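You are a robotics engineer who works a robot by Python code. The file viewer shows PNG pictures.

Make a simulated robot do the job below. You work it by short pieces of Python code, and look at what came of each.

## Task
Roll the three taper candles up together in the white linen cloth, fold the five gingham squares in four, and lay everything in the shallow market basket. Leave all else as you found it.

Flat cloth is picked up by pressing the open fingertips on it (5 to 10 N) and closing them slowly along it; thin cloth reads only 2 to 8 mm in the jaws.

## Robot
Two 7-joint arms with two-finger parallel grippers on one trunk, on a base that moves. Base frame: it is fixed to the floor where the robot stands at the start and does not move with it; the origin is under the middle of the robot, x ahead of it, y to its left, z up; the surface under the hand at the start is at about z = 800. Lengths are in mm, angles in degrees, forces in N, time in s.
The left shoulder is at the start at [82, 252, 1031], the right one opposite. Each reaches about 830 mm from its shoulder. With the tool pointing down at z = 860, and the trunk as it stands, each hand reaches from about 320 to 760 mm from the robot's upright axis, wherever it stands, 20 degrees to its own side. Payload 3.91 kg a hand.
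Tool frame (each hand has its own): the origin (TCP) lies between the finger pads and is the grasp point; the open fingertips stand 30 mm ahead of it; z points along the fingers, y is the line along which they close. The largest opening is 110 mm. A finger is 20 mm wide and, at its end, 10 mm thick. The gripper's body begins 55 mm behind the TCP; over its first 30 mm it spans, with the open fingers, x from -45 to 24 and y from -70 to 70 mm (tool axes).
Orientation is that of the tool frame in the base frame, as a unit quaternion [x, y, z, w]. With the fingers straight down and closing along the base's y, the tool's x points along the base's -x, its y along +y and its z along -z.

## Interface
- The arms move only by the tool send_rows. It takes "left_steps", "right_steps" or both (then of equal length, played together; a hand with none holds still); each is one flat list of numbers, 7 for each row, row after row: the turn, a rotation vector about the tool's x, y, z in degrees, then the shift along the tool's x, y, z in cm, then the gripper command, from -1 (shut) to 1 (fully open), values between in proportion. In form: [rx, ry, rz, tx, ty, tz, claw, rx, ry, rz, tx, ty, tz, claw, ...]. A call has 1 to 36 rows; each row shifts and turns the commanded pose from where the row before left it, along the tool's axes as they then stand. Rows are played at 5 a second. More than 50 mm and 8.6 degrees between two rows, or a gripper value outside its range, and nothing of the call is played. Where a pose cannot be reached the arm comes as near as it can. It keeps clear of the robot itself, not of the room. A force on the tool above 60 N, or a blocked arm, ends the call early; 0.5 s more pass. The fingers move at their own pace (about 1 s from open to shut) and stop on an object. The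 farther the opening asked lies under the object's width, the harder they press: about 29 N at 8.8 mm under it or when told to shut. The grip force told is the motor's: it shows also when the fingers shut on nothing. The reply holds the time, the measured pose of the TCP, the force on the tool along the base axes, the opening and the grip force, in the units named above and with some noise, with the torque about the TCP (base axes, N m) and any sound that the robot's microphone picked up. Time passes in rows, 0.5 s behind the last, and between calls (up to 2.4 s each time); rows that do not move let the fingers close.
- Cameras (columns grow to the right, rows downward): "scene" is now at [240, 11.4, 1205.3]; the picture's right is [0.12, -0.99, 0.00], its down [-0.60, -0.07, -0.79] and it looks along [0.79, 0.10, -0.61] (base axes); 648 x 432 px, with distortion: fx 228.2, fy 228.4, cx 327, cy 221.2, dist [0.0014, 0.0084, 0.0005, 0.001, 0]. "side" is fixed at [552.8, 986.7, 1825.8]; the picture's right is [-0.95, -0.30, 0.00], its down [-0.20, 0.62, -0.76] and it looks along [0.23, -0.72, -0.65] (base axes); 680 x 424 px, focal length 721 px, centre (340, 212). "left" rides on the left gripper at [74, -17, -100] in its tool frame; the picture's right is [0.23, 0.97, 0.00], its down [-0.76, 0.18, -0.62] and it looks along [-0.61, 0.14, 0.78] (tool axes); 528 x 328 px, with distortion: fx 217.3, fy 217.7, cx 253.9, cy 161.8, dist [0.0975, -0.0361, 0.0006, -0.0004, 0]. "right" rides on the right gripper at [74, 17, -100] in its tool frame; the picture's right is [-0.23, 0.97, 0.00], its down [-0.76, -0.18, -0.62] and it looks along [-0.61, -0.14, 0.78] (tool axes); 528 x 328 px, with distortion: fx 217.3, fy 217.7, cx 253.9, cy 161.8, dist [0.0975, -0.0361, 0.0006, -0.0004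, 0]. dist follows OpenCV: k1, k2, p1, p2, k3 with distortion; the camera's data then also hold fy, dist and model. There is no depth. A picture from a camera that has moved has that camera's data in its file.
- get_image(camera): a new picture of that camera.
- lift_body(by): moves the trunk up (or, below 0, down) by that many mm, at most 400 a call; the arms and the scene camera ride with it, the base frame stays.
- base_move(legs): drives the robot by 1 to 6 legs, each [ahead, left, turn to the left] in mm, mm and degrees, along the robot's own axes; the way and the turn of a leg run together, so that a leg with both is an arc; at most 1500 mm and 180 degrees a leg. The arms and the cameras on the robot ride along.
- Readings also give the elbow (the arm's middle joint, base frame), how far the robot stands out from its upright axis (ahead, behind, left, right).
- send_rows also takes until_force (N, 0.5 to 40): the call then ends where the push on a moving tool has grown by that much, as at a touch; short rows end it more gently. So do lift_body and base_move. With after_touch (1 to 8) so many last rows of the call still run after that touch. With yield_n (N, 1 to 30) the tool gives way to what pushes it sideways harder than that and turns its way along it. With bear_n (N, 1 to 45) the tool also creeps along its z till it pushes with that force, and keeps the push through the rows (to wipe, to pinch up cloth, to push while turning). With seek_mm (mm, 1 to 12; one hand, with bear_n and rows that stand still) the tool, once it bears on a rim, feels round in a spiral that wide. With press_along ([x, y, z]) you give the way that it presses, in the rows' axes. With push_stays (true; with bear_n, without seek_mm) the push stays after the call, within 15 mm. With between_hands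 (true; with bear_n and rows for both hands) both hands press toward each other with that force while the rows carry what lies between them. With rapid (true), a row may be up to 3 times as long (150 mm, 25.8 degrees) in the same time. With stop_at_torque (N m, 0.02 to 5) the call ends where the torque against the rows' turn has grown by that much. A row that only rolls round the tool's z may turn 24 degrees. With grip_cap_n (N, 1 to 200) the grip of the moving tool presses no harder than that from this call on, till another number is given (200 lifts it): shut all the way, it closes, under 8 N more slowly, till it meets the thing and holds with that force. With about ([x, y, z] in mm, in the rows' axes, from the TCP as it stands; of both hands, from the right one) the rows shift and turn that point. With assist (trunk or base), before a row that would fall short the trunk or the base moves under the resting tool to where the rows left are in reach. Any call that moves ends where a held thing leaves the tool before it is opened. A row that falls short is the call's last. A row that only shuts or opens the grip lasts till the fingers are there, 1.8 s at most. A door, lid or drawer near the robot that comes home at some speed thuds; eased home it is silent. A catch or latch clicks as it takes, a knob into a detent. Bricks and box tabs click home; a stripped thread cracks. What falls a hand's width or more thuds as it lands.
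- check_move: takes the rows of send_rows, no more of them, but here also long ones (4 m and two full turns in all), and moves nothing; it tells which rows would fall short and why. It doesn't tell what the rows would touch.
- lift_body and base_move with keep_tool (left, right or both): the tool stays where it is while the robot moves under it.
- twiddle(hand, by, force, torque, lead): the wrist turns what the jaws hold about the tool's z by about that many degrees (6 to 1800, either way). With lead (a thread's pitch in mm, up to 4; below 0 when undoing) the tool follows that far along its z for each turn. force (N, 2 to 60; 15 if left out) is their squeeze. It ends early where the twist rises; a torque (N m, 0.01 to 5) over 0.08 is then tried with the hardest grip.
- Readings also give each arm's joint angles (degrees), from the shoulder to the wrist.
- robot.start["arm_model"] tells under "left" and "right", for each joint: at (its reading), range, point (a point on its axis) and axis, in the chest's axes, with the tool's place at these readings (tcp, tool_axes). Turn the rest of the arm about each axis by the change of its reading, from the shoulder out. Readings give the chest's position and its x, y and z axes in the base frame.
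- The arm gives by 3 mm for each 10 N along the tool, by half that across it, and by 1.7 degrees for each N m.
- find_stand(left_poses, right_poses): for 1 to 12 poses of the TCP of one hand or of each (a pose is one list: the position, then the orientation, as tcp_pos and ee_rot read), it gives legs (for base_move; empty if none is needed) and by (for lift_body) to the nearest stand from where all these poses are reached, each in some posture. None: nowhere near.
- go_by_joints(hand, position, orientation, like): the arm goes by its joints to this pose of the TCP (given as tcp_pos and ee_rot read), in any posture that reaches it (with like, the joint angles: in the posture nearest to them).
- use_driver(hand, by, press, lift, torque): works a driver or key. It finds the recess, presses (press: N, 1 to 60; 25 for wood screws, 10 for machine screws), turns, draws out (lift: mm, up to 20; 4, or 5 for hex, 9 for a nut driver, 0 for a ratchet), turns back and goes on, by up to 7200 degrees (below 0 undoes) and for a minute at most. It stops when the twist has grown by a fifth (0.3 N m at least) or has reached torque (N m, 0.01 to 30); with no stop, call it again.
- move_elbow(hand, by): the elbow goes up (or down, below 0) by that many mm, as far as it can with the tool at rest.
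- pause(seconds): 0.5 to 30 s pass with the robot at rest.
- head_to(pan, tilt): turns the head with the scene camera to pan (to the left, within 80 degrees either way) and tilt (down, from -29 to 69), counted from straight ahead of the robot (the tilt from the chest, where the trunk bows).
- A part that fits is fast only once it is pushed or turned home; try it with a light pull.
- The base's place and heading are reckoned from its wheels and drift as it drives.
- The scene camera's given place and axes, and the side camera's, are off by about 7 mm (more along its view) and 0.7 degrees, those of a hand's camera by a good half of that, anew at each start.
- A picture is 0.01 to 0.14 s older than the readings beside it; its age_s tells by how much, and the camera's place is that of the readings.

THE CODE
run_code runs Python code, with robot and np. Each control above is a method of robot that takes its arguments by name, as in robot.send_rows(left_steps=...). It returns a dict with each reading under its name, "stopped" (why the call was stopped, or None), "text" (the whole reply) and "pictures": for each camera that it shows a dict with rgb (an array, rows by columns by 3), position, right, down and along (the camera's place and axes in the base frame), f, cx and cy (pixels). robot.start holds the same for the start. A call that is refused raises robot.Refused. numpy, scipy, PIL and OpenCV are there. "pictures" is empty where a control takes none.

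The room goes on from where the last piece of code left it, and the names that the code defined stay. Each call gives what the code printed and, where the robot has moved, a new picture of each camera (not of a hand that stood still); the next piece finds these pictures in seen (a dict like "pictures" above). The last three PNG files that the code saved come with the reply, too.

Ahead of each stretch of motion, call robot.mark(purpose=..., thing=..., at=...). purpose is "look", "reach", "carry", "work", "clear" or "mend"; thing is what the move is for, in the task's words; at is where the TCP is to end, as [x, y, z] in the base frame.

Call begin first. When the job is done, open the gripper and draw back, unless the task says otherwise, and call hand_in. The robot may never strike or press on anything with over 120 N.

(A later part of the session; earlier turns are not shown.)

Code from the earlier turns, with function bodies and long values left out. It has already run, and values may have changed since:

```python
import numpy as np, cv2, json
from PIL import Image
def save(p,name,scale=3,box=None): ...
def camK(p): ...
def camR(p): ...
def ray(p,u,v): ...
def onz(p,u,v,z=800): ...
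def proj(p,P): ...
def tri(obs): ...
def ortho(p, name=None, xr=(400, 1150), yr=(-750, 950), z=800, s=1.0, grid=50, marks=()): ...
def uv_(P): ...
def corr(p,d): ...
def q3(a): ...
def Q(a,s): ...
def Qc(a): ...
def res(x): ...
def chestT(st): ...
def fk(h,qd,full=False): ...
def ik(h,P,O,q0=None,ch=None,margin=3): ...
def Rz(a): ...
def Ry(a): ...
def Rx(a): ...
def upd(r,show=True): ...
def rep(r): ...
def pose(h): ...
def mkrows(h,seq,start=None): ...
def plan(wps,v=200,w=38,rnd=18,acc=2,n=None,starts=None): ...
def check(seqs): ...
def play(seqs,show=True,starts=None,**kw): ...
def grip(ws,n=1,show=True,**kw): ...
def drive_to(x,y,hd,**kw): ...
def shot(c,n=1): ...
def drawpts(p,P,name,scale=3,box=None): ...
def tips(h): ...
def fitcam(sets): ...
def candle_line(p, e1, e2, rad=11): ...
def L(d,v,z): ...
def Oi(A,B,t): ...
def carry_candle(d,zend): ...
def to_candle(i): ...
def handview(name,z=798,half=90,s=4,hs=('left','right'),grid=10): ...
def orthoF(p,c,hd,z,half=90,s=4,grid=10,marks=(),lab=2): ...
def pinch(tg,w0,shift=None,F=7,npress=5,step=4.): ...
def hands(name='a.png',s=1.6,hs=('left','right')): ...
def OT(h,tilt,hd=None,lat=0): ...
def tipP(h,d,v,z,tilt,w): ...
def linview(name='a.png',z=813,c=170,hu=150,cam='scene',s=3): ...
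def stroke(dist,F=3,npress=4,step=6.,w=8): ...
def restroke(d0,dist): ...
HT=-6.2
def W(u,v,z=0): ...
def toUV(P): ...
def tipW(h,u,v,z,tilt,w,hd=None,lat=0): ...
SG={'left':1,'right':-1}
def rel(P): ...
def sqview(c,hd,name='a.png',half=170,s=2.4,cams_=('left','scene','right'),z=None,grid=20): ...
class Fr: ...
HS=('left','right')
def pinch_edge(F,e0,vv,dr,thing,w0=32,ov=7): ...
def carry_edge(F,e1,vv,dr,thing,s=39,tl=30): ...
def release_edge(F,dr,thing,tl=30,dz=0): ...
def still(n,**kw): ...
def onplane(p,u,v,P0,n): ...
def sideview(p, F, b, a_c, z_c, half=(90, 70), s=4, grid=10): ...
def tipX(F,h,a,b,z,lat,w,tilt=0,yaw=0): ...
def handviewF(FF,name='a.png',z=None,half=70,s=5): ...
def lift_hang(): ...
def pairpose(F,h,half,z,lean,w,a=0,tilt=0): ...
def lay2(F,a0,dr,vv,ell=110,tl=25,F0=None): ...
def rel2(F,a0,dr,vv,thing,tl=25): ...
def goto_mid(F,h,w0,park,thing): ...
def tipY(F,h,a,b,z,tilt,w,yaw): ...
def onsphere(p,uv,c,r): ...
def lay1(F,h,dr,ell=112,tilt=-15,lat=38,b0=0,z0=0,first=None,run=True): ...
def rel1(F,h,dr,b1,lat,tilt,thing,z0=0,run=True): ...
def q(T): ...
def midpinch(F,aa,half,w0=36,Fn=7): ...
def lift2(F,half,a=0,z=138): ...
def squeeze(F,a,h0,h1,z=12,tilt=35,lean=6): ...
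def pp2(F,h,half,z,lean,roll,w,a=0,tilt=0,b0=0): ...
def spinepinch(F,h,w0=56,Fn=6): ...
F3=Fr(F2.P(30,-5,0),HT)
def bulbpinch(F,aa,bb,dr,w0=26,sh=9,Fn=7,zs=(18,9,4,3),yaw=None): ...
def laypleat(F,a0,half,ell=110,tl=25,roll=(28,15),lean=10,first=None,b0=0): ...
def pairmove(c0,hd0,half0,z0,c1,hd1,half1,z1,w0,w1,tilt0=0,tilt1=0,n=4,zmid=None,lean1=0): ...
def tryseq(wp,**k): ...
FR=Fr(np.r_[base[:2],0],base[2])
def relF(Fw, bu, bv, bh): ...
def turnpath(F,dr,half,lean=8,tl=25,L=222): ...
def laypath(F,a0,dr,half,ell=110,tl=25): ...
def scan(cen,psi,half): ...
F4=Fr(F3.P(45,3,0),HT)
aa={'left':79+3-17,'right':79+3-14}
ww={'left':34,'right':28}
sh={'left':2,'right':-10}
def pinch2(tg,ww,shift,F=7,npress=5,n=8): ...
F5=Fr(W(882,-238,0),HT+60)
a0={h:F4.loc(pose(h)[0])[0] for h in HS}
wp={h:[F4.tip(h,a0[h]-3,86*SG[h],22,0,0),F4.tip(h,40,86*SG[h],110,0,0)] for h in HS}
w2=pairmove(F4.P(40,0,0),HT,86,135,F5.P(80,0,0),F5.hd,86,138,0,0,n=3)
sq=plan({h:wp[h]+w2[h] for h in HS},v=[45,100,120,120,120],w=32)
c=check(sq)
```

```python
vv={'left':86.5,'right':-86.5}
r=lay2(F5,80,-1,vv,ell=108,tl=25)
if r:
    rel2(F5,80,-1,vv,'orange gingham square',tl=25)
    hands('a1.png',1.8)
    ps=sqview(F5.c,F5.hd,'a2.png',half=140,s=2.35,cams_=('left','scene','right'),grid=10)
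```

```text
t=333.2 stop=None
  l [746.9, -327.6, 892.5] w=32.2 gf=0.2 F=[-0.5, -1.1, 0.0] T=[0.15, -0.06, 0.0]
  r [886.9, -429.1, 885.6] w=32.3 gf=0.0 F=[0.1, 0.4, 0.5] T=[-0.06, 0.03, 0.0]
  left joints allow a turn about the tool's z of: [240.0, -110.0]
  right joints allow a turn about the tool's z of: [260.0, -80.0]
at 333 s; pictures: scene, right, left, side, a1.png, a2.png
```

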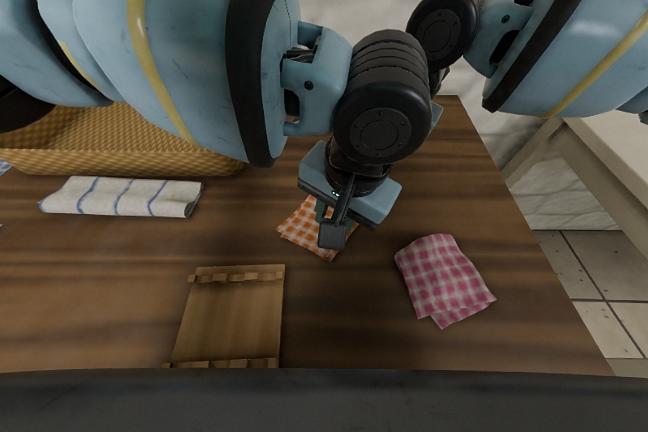

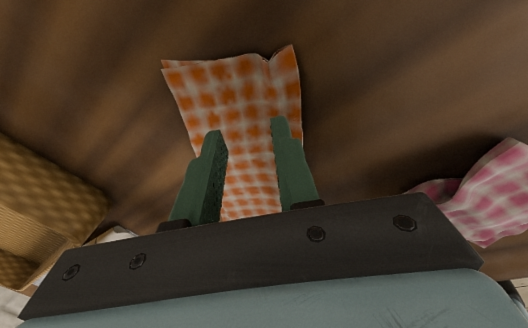

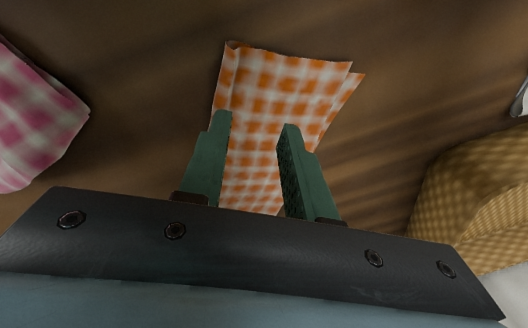

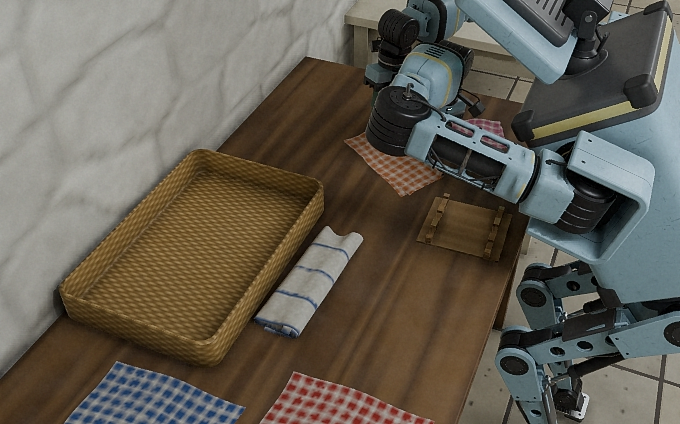

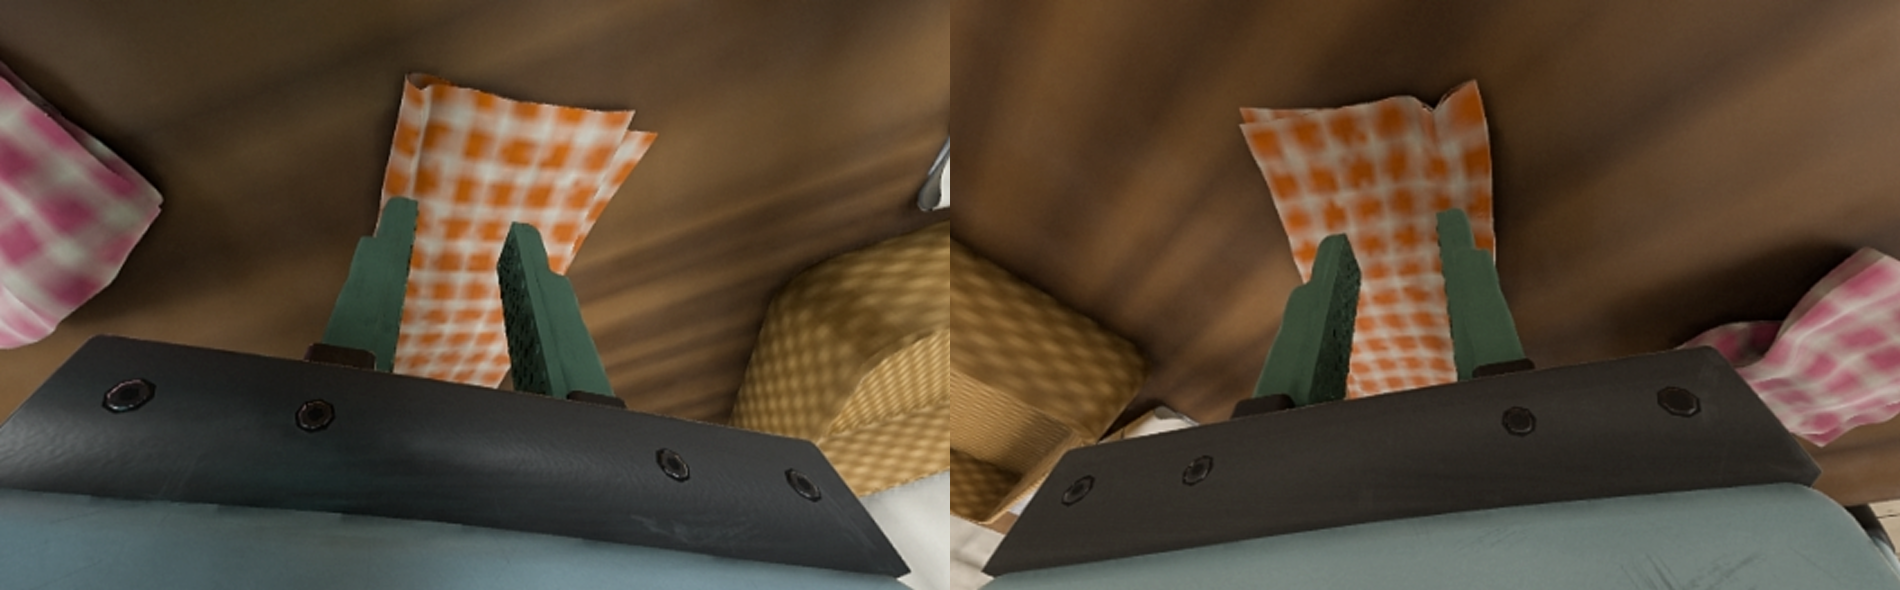

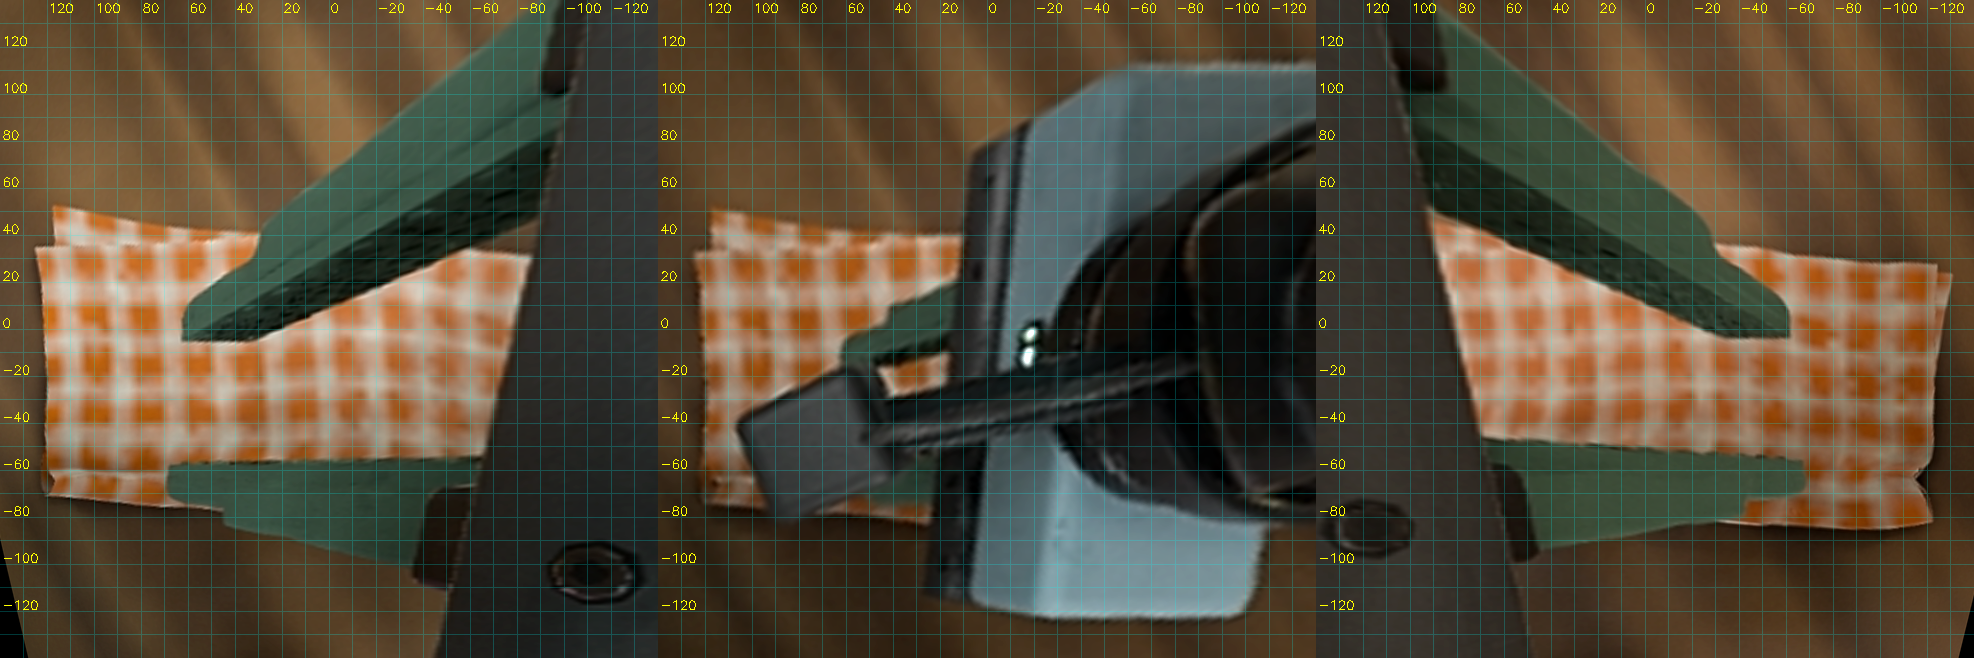

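```python
F6=Fr(F5.P(-30.5,-125,0),F5.hd-92)
robot.mark(purpose='reach',thing='orange gingham square',at=list(F6.tip('right',-10,-48.5,3,0,26)[0]))
wp=pairmove(F5.P(-52,0,0),F5.hd,86.5,58,F6.P(-11,0,0),F6.hd,49,26,32,27,tilt0=11)
sq=plan(wp,v=200,w=41); c=check(sq); print(len(sq['left']),c)
if 'every row' in c:
    play(sq)
    hands('a1.png',1.8)
    ps=sqview(F6.P(-20,0,0),F6.hd,'a2.png',half=90,s=3.6,cams_=('left','scene','right'),grid=10)
```

```text
13 every row is in reach
t=336.2 stop=None
  l [955.7, -384.5, 860.7] w=26.1 gf=0.1 F=[-1.1, -0.3, -0.4] T=[0.05, -0.13, 0.0]
  r [894.7, -461.7, 853.7] w=26.2 gf=0.1 F=[-0.1, 0.3, -0.2] T=[-0.04, -0.01, 0.0]
  left joints allow a turn about the tool's z of: [100.0, -150.0]
  right joints allow a turn about the tool's z of: [140.0, -160.0]
at 336 s; pictures: scene, right, left, side, a1.png, a2.png
```

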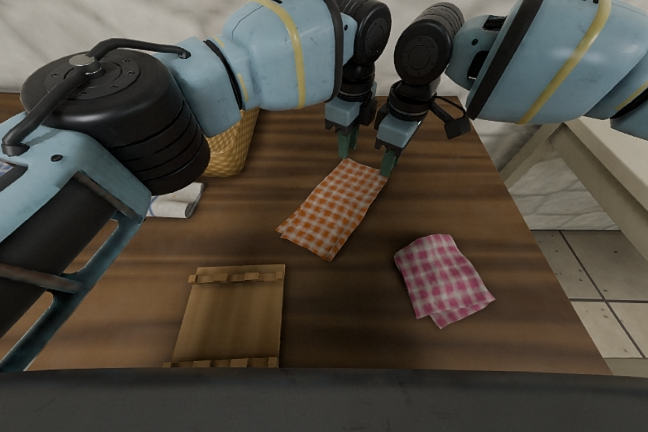

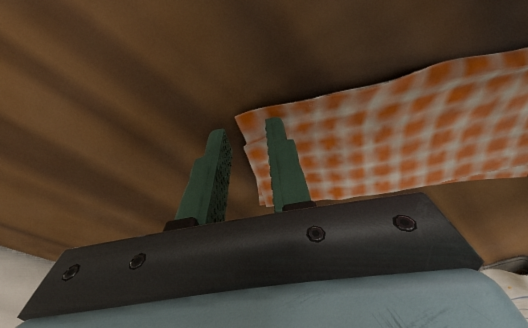

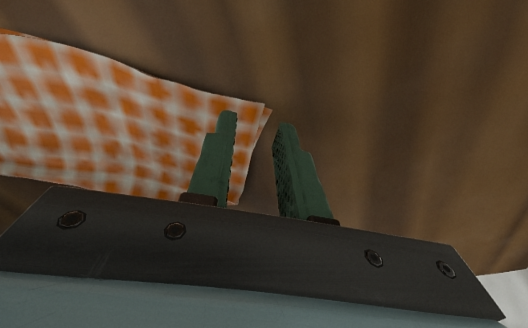

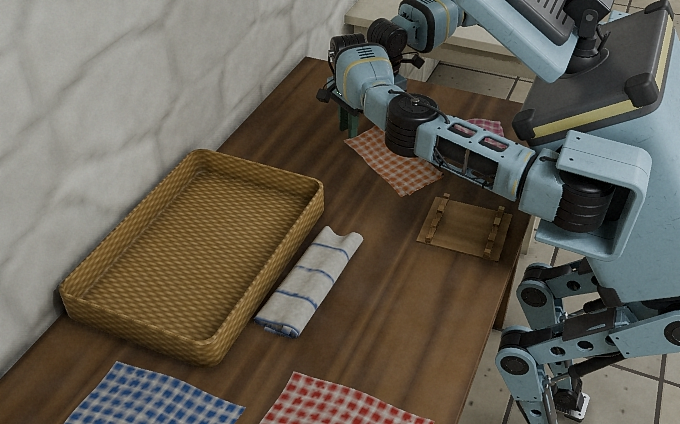

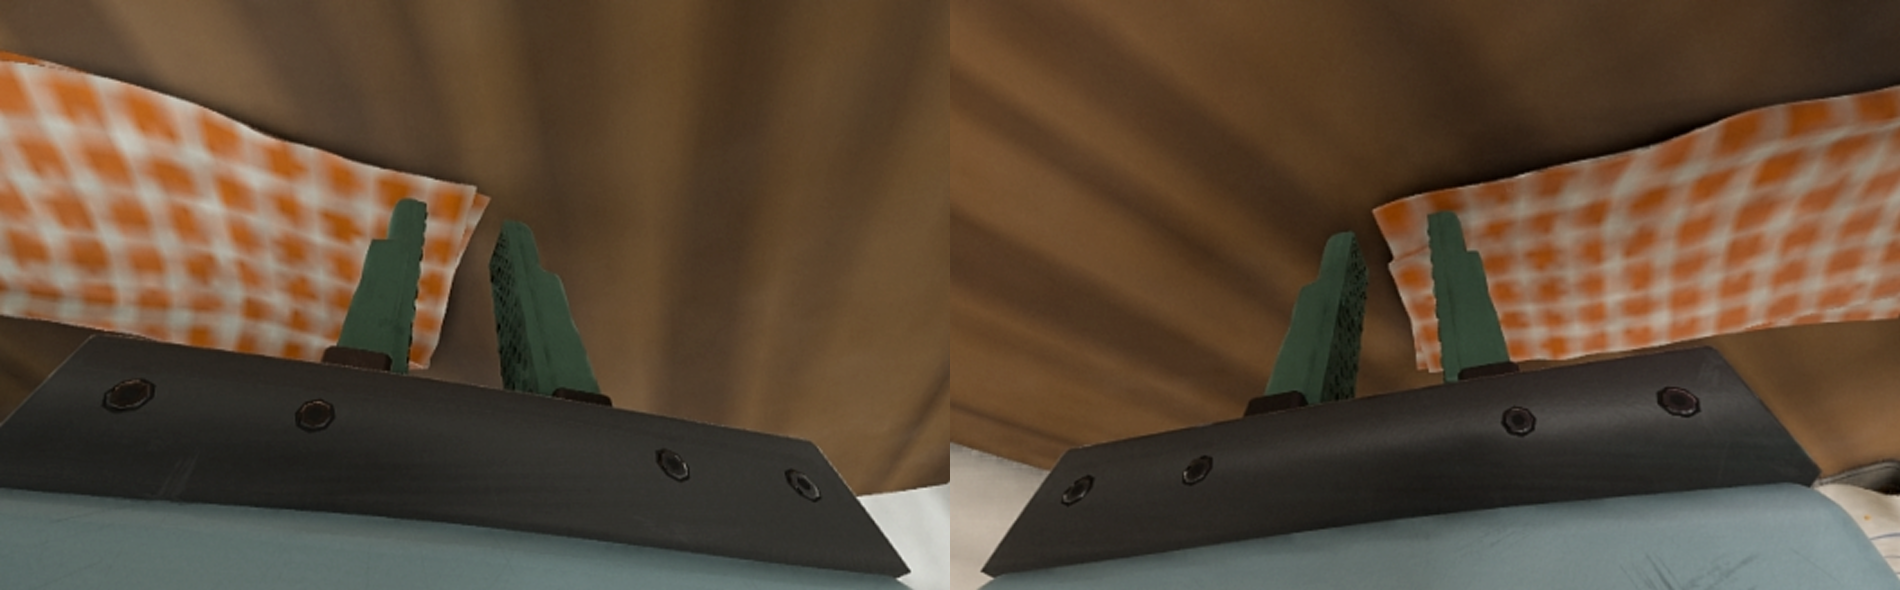

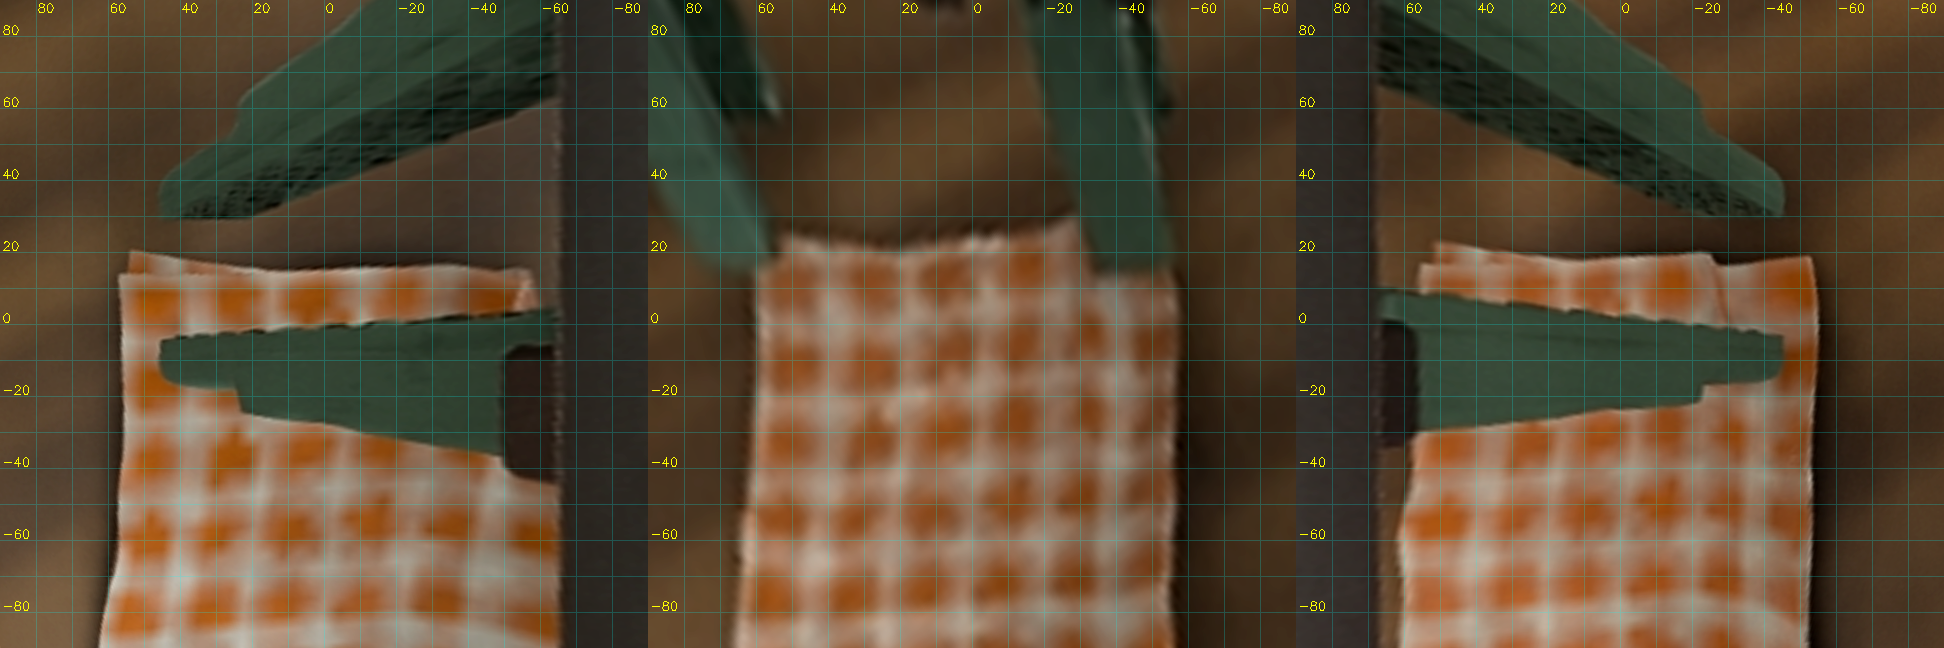

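```python
aa={'left':-11.5,'right':-13}; ww={'left':28,'right':28}
play({h:[F6.tip(h,aa[h],48.7*SG[h],z,0,28) for z in (17,9,4,3)] for h in HS},show=False)
r=pinch2({h:F6.tip(h,aa[h],48.7*SG[h],3,0,0)[:2] for h in HS},ww,{h:F6.eu*-10 for h in HS})
hands('a1.png',1.8)
ps=sqview(F6.P(-120,0,0),F6.hd,'a2.png',half=140,s=2.35,cams_=('left','scene','right'),grid=10)
```

```text
t=340.5 stop=None
  l [947.3, -380.1, 835.7] w=1.8 gf=19.8 F=[-0.3, -2.6, 7.2] T=[0.01, -0.05, 0.0]
  r [886.1, -454.3, 827.0] w=2.2 gf=28.7 F=[2.6, 0.4, 7.0] T=[-0.01, -0.11, -0.04]
  left_mean force: [-0.2, -2.55, 7.16]
  right_mean force: [2.36, 0.38, 7.11]
  left joints allow a turn about the tool's z of: [100.0, -140.0]
  right joints allow a turn about the tool's z of: [140.0, -160.0]
at 341 s; pictures: scene, right, left, side, a1.png, a2.png
```

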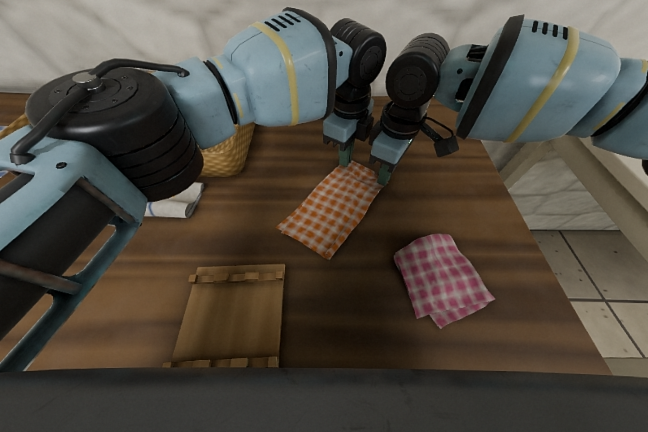

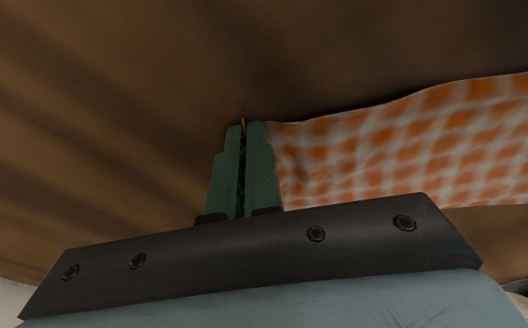

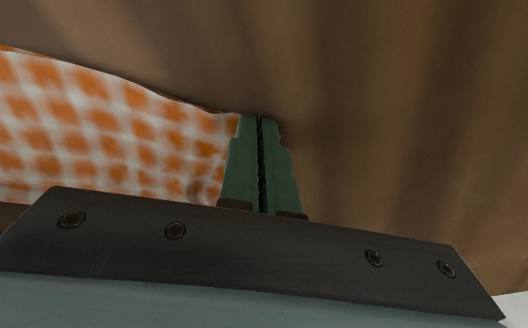

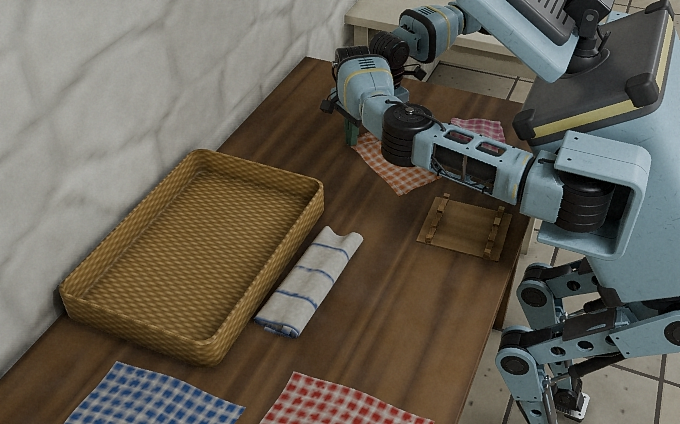

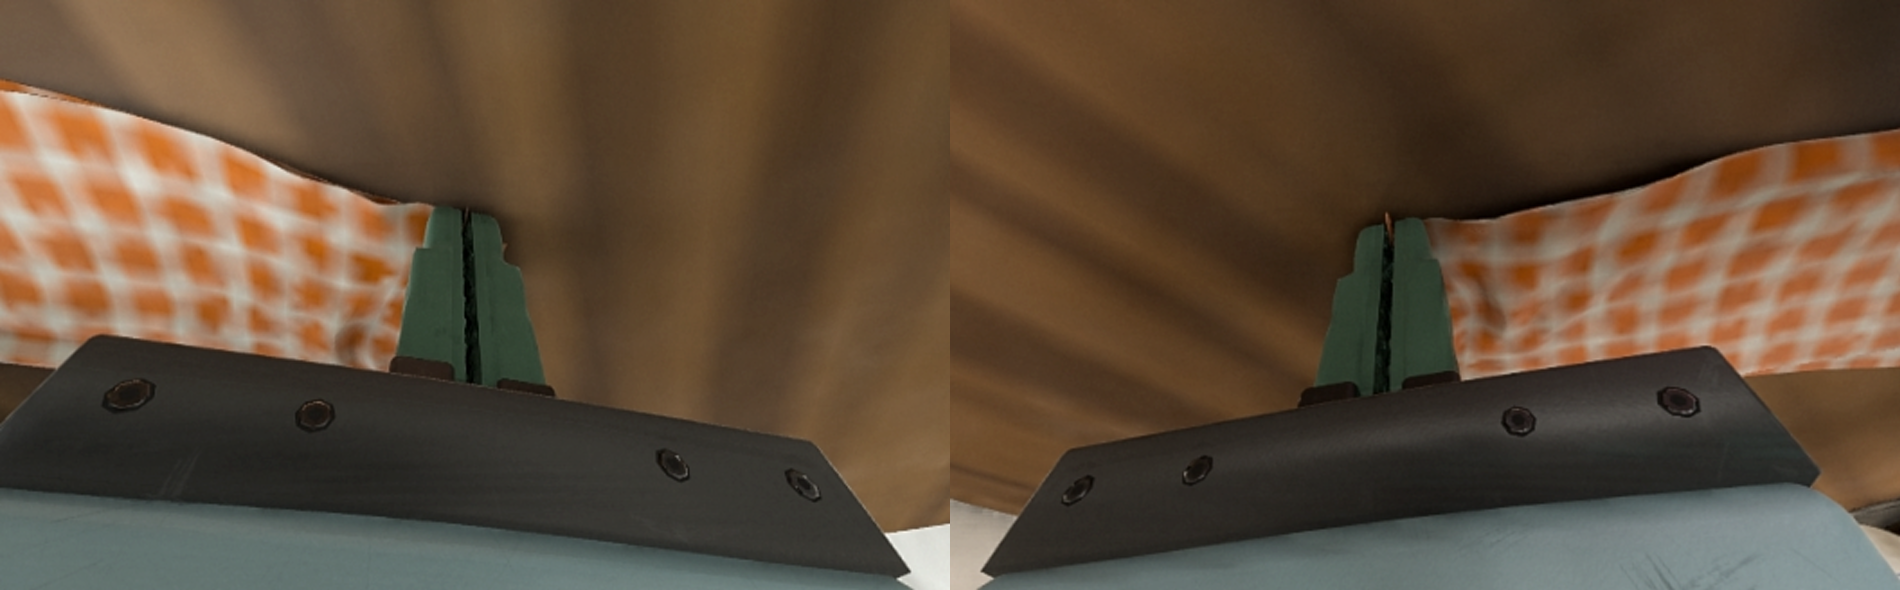

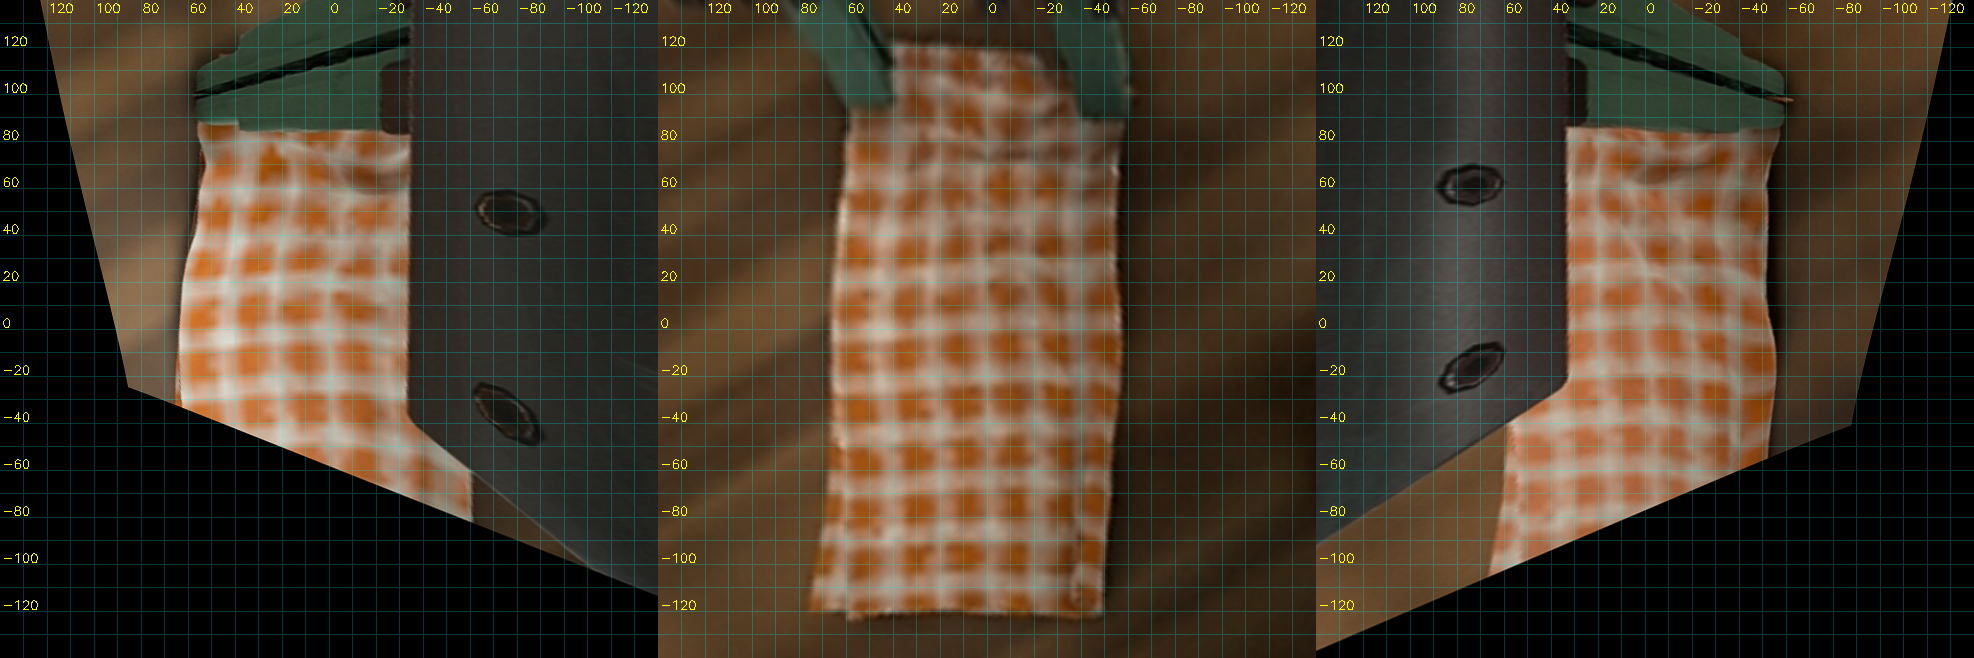

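```python
robot.mark(purpose='work',thing='orange gingham square',at=list(F6.tip('right',-225,-45,12,25,0)[0]))
sq=plan({h:[F6.tip(h,-23,48.7*SG[h],14,0,0),F6.tip(h,-36,48.7*SG[h],42,0,0)] for h in HS},v=[35,60])
r=play(sq)
hands('a1.png',1.8)
save(shot('scene',3),'a2.png',6,(260,120,420,270))
```

```text
t=342.2 stop=None
  l [935.1, -369.9, 872.6] w=1.8 gf=20.1 F=[-2.5, -2.6, 0.0] T=[-0.03, 0.0, -0.01]
  r [875.3, -446.4, 866.4] w=2.1 gf=29.2 F=[1.9, 2.5, -0.3] T=[0.03, -0.07, -0.03]
  left joints allow a turn about the tool's z of: [100.0, -140.0]
  right joints allow a turn about the tool's z of: [140.0, -160.0]
at 342 s; pictures: scene, right, left, side, a1.png, a2.png
```

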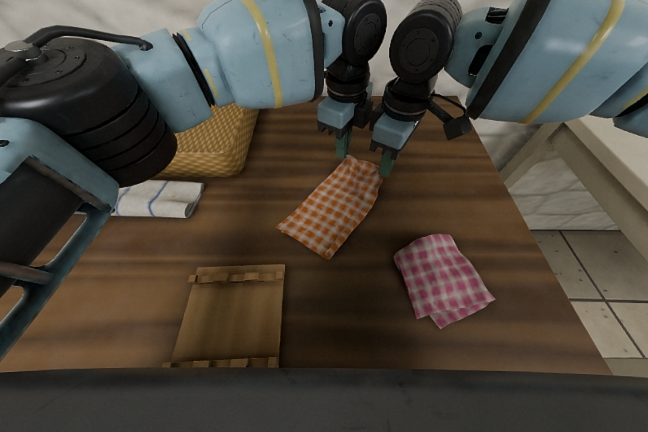

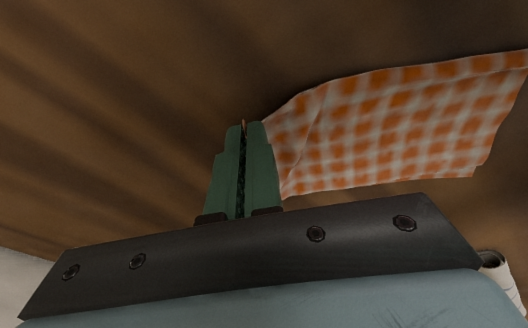

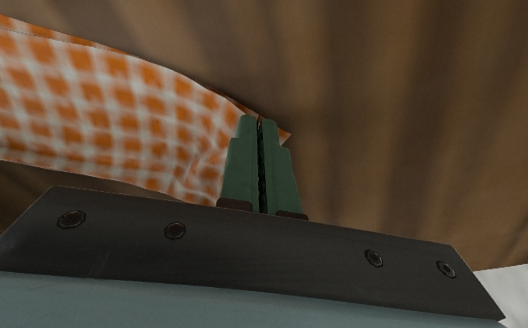

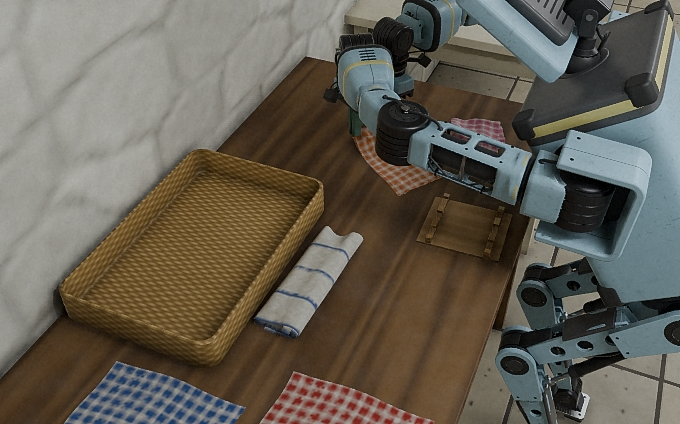

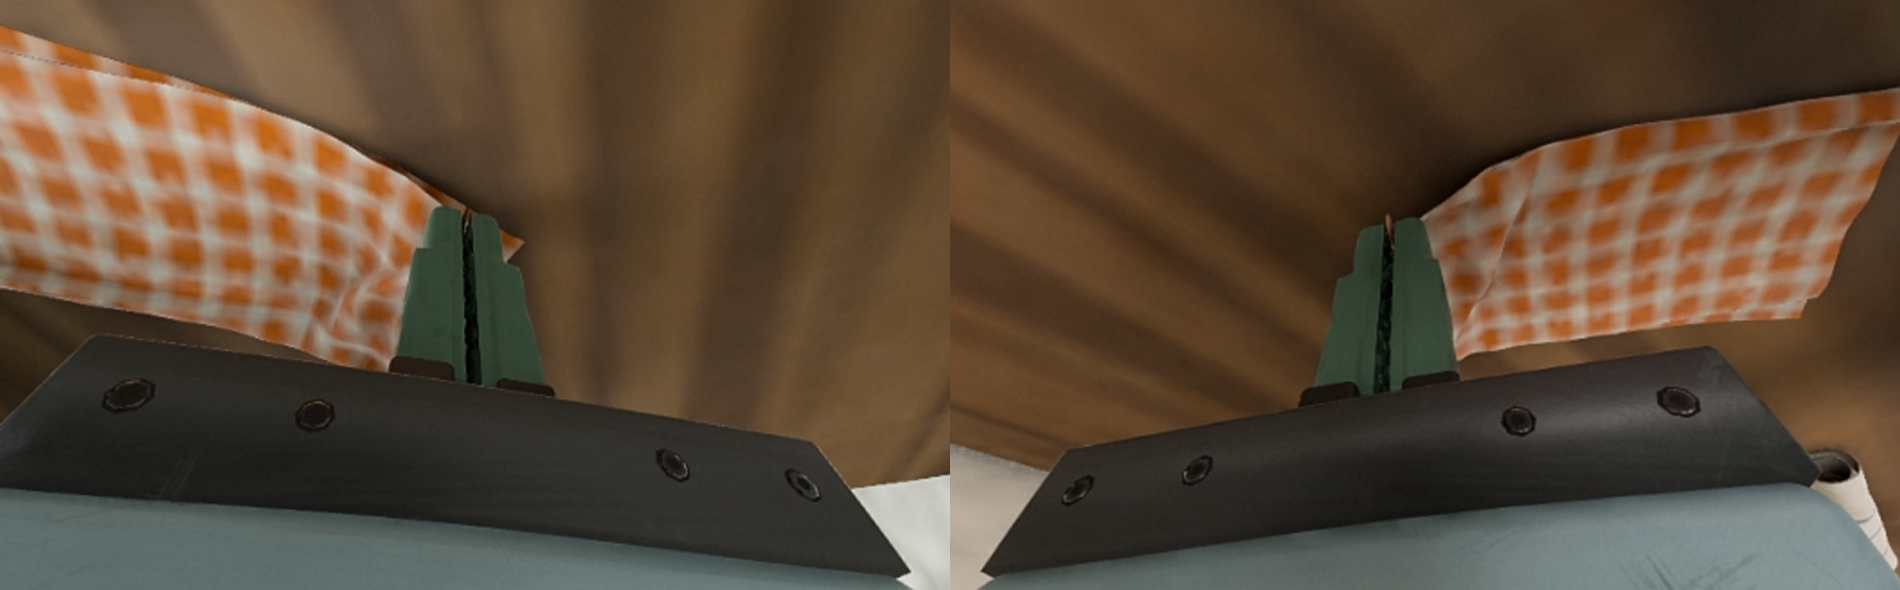

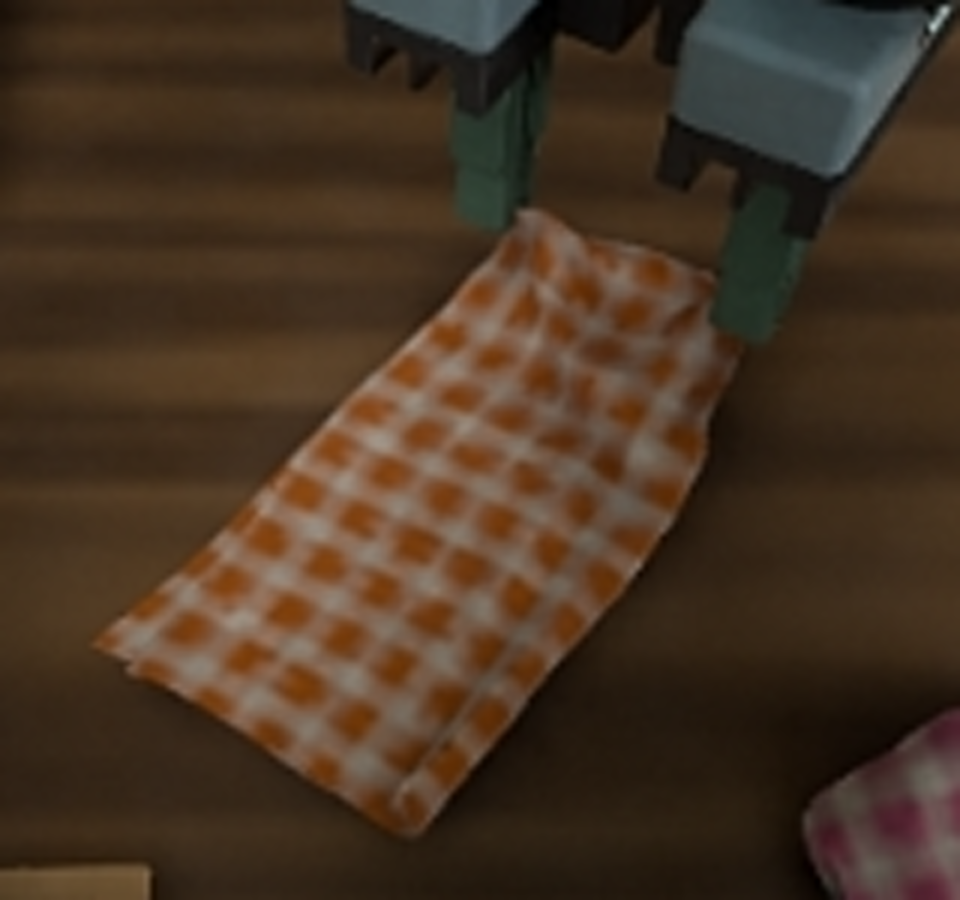

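```python
pl=shot('left',4); sd=shot('side',4)
print(np.round(F6.loc(onz(pl,525/1.8,242/1.8,804.5)),1))
save(pl,'a1.png',7,(170,60,330,200))
save(sd,'a3.png',10,(330,110,410,180))
Image.fromarray(orthoF(pl,F6.P(-20,0,0),F6.hd,804.5,80,5,10,marks=tips('left'))).save('a2.png')
```

```text
[-3.000e-01  2.920e+01  8.045e+02]
at 342 s; pictures: a1.png, a3.png, a2.png
```

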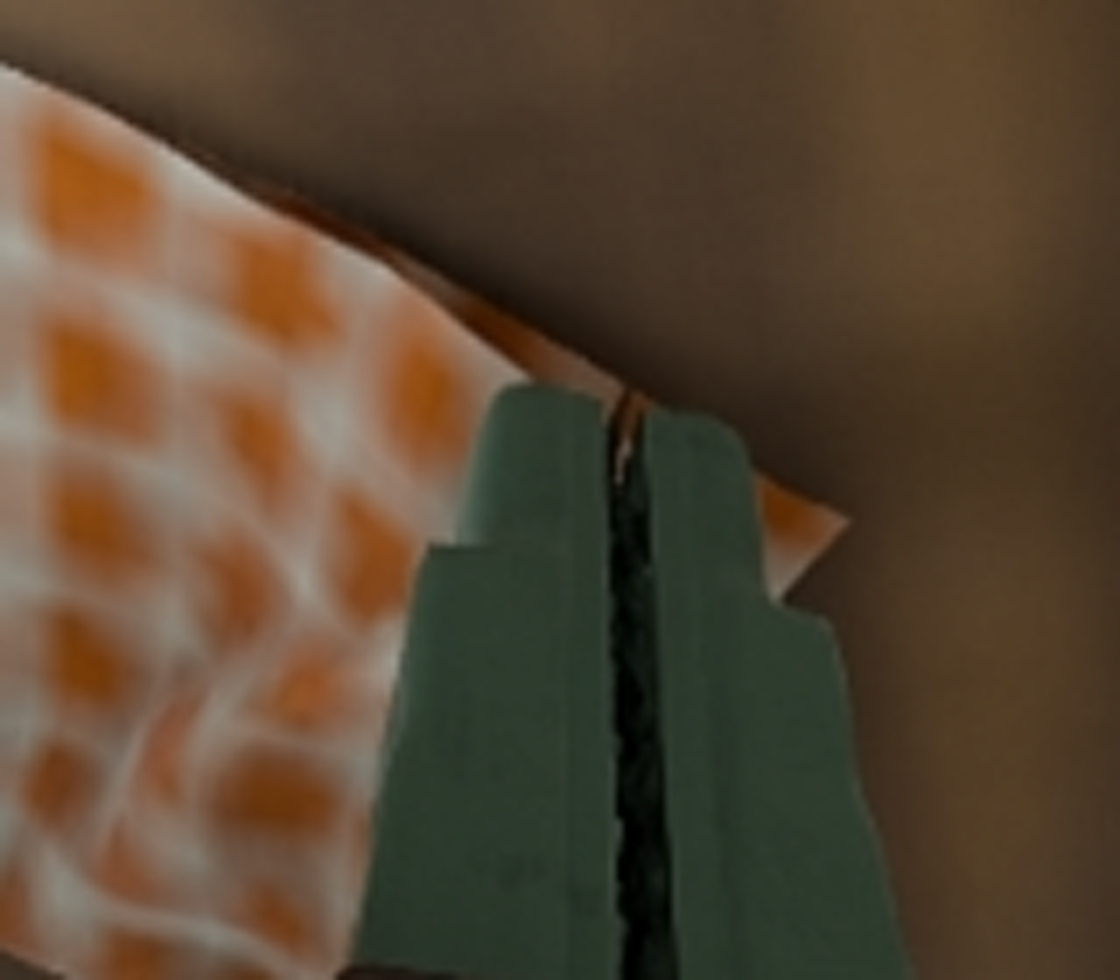

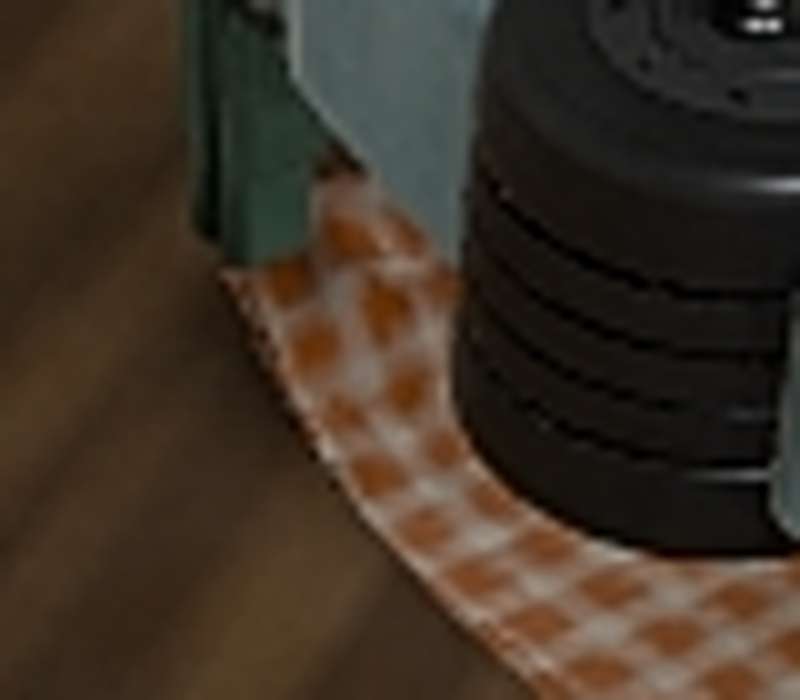

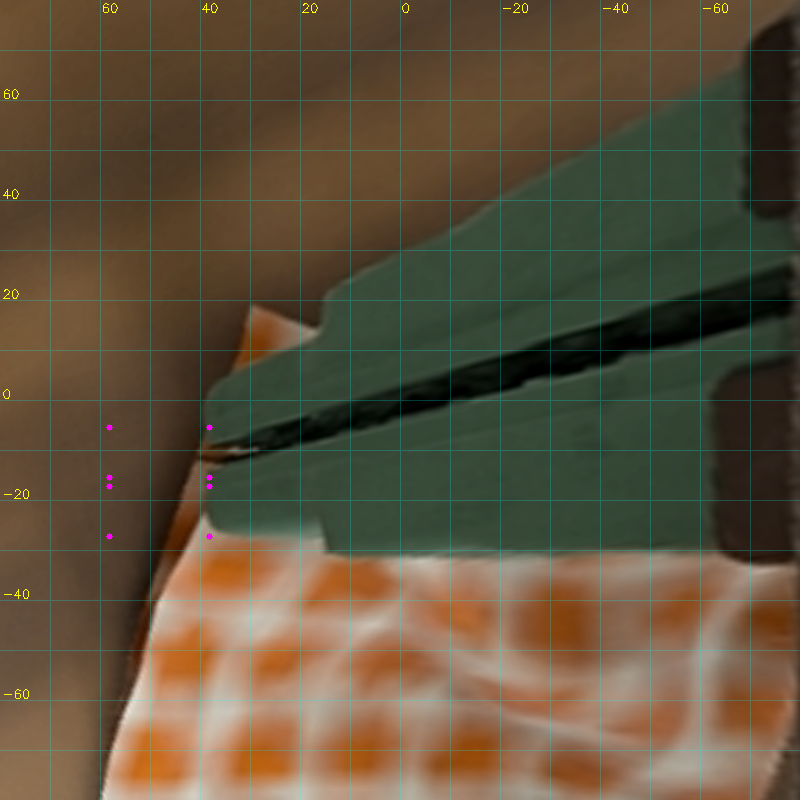

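```python
sq=plan({h:[pp2(F6,h,48,68,2,0,0,a=-60),pp2(F6,h,48,84,3,0,0,a=-100)] for h in HS},v=70); print(check(sq))
r=play(sq)
hands('a1.png',1.8)
save(shot('scene',3),'a2.png',6,(260,120,420,270))
save(shot('side',4),'a3.png',8,(330,100,450,200))
```

```text
every row is in reach
t=344.1 stop=None
  l [886.0, -329.0, 919.4] w=1.8 gf=20.3 F=[-2.9, -2.9, -0.8] T=[0.0, -0.04, 0.0]
  r [824.2, -407.3, 911.9] w=2.1 gf=28.4 F=[2.0, 2.8, -0.1] T=[0.02, -0.09, -0.03]
  left joints allow a turn about the tool's z of: [110.0, -230.0]
  right joints allow a turn about the tool's z of: [150.0, -180.0]
at 345 s; pictures: scene, right, left, side, a1.png, a2.png, a3.png
```

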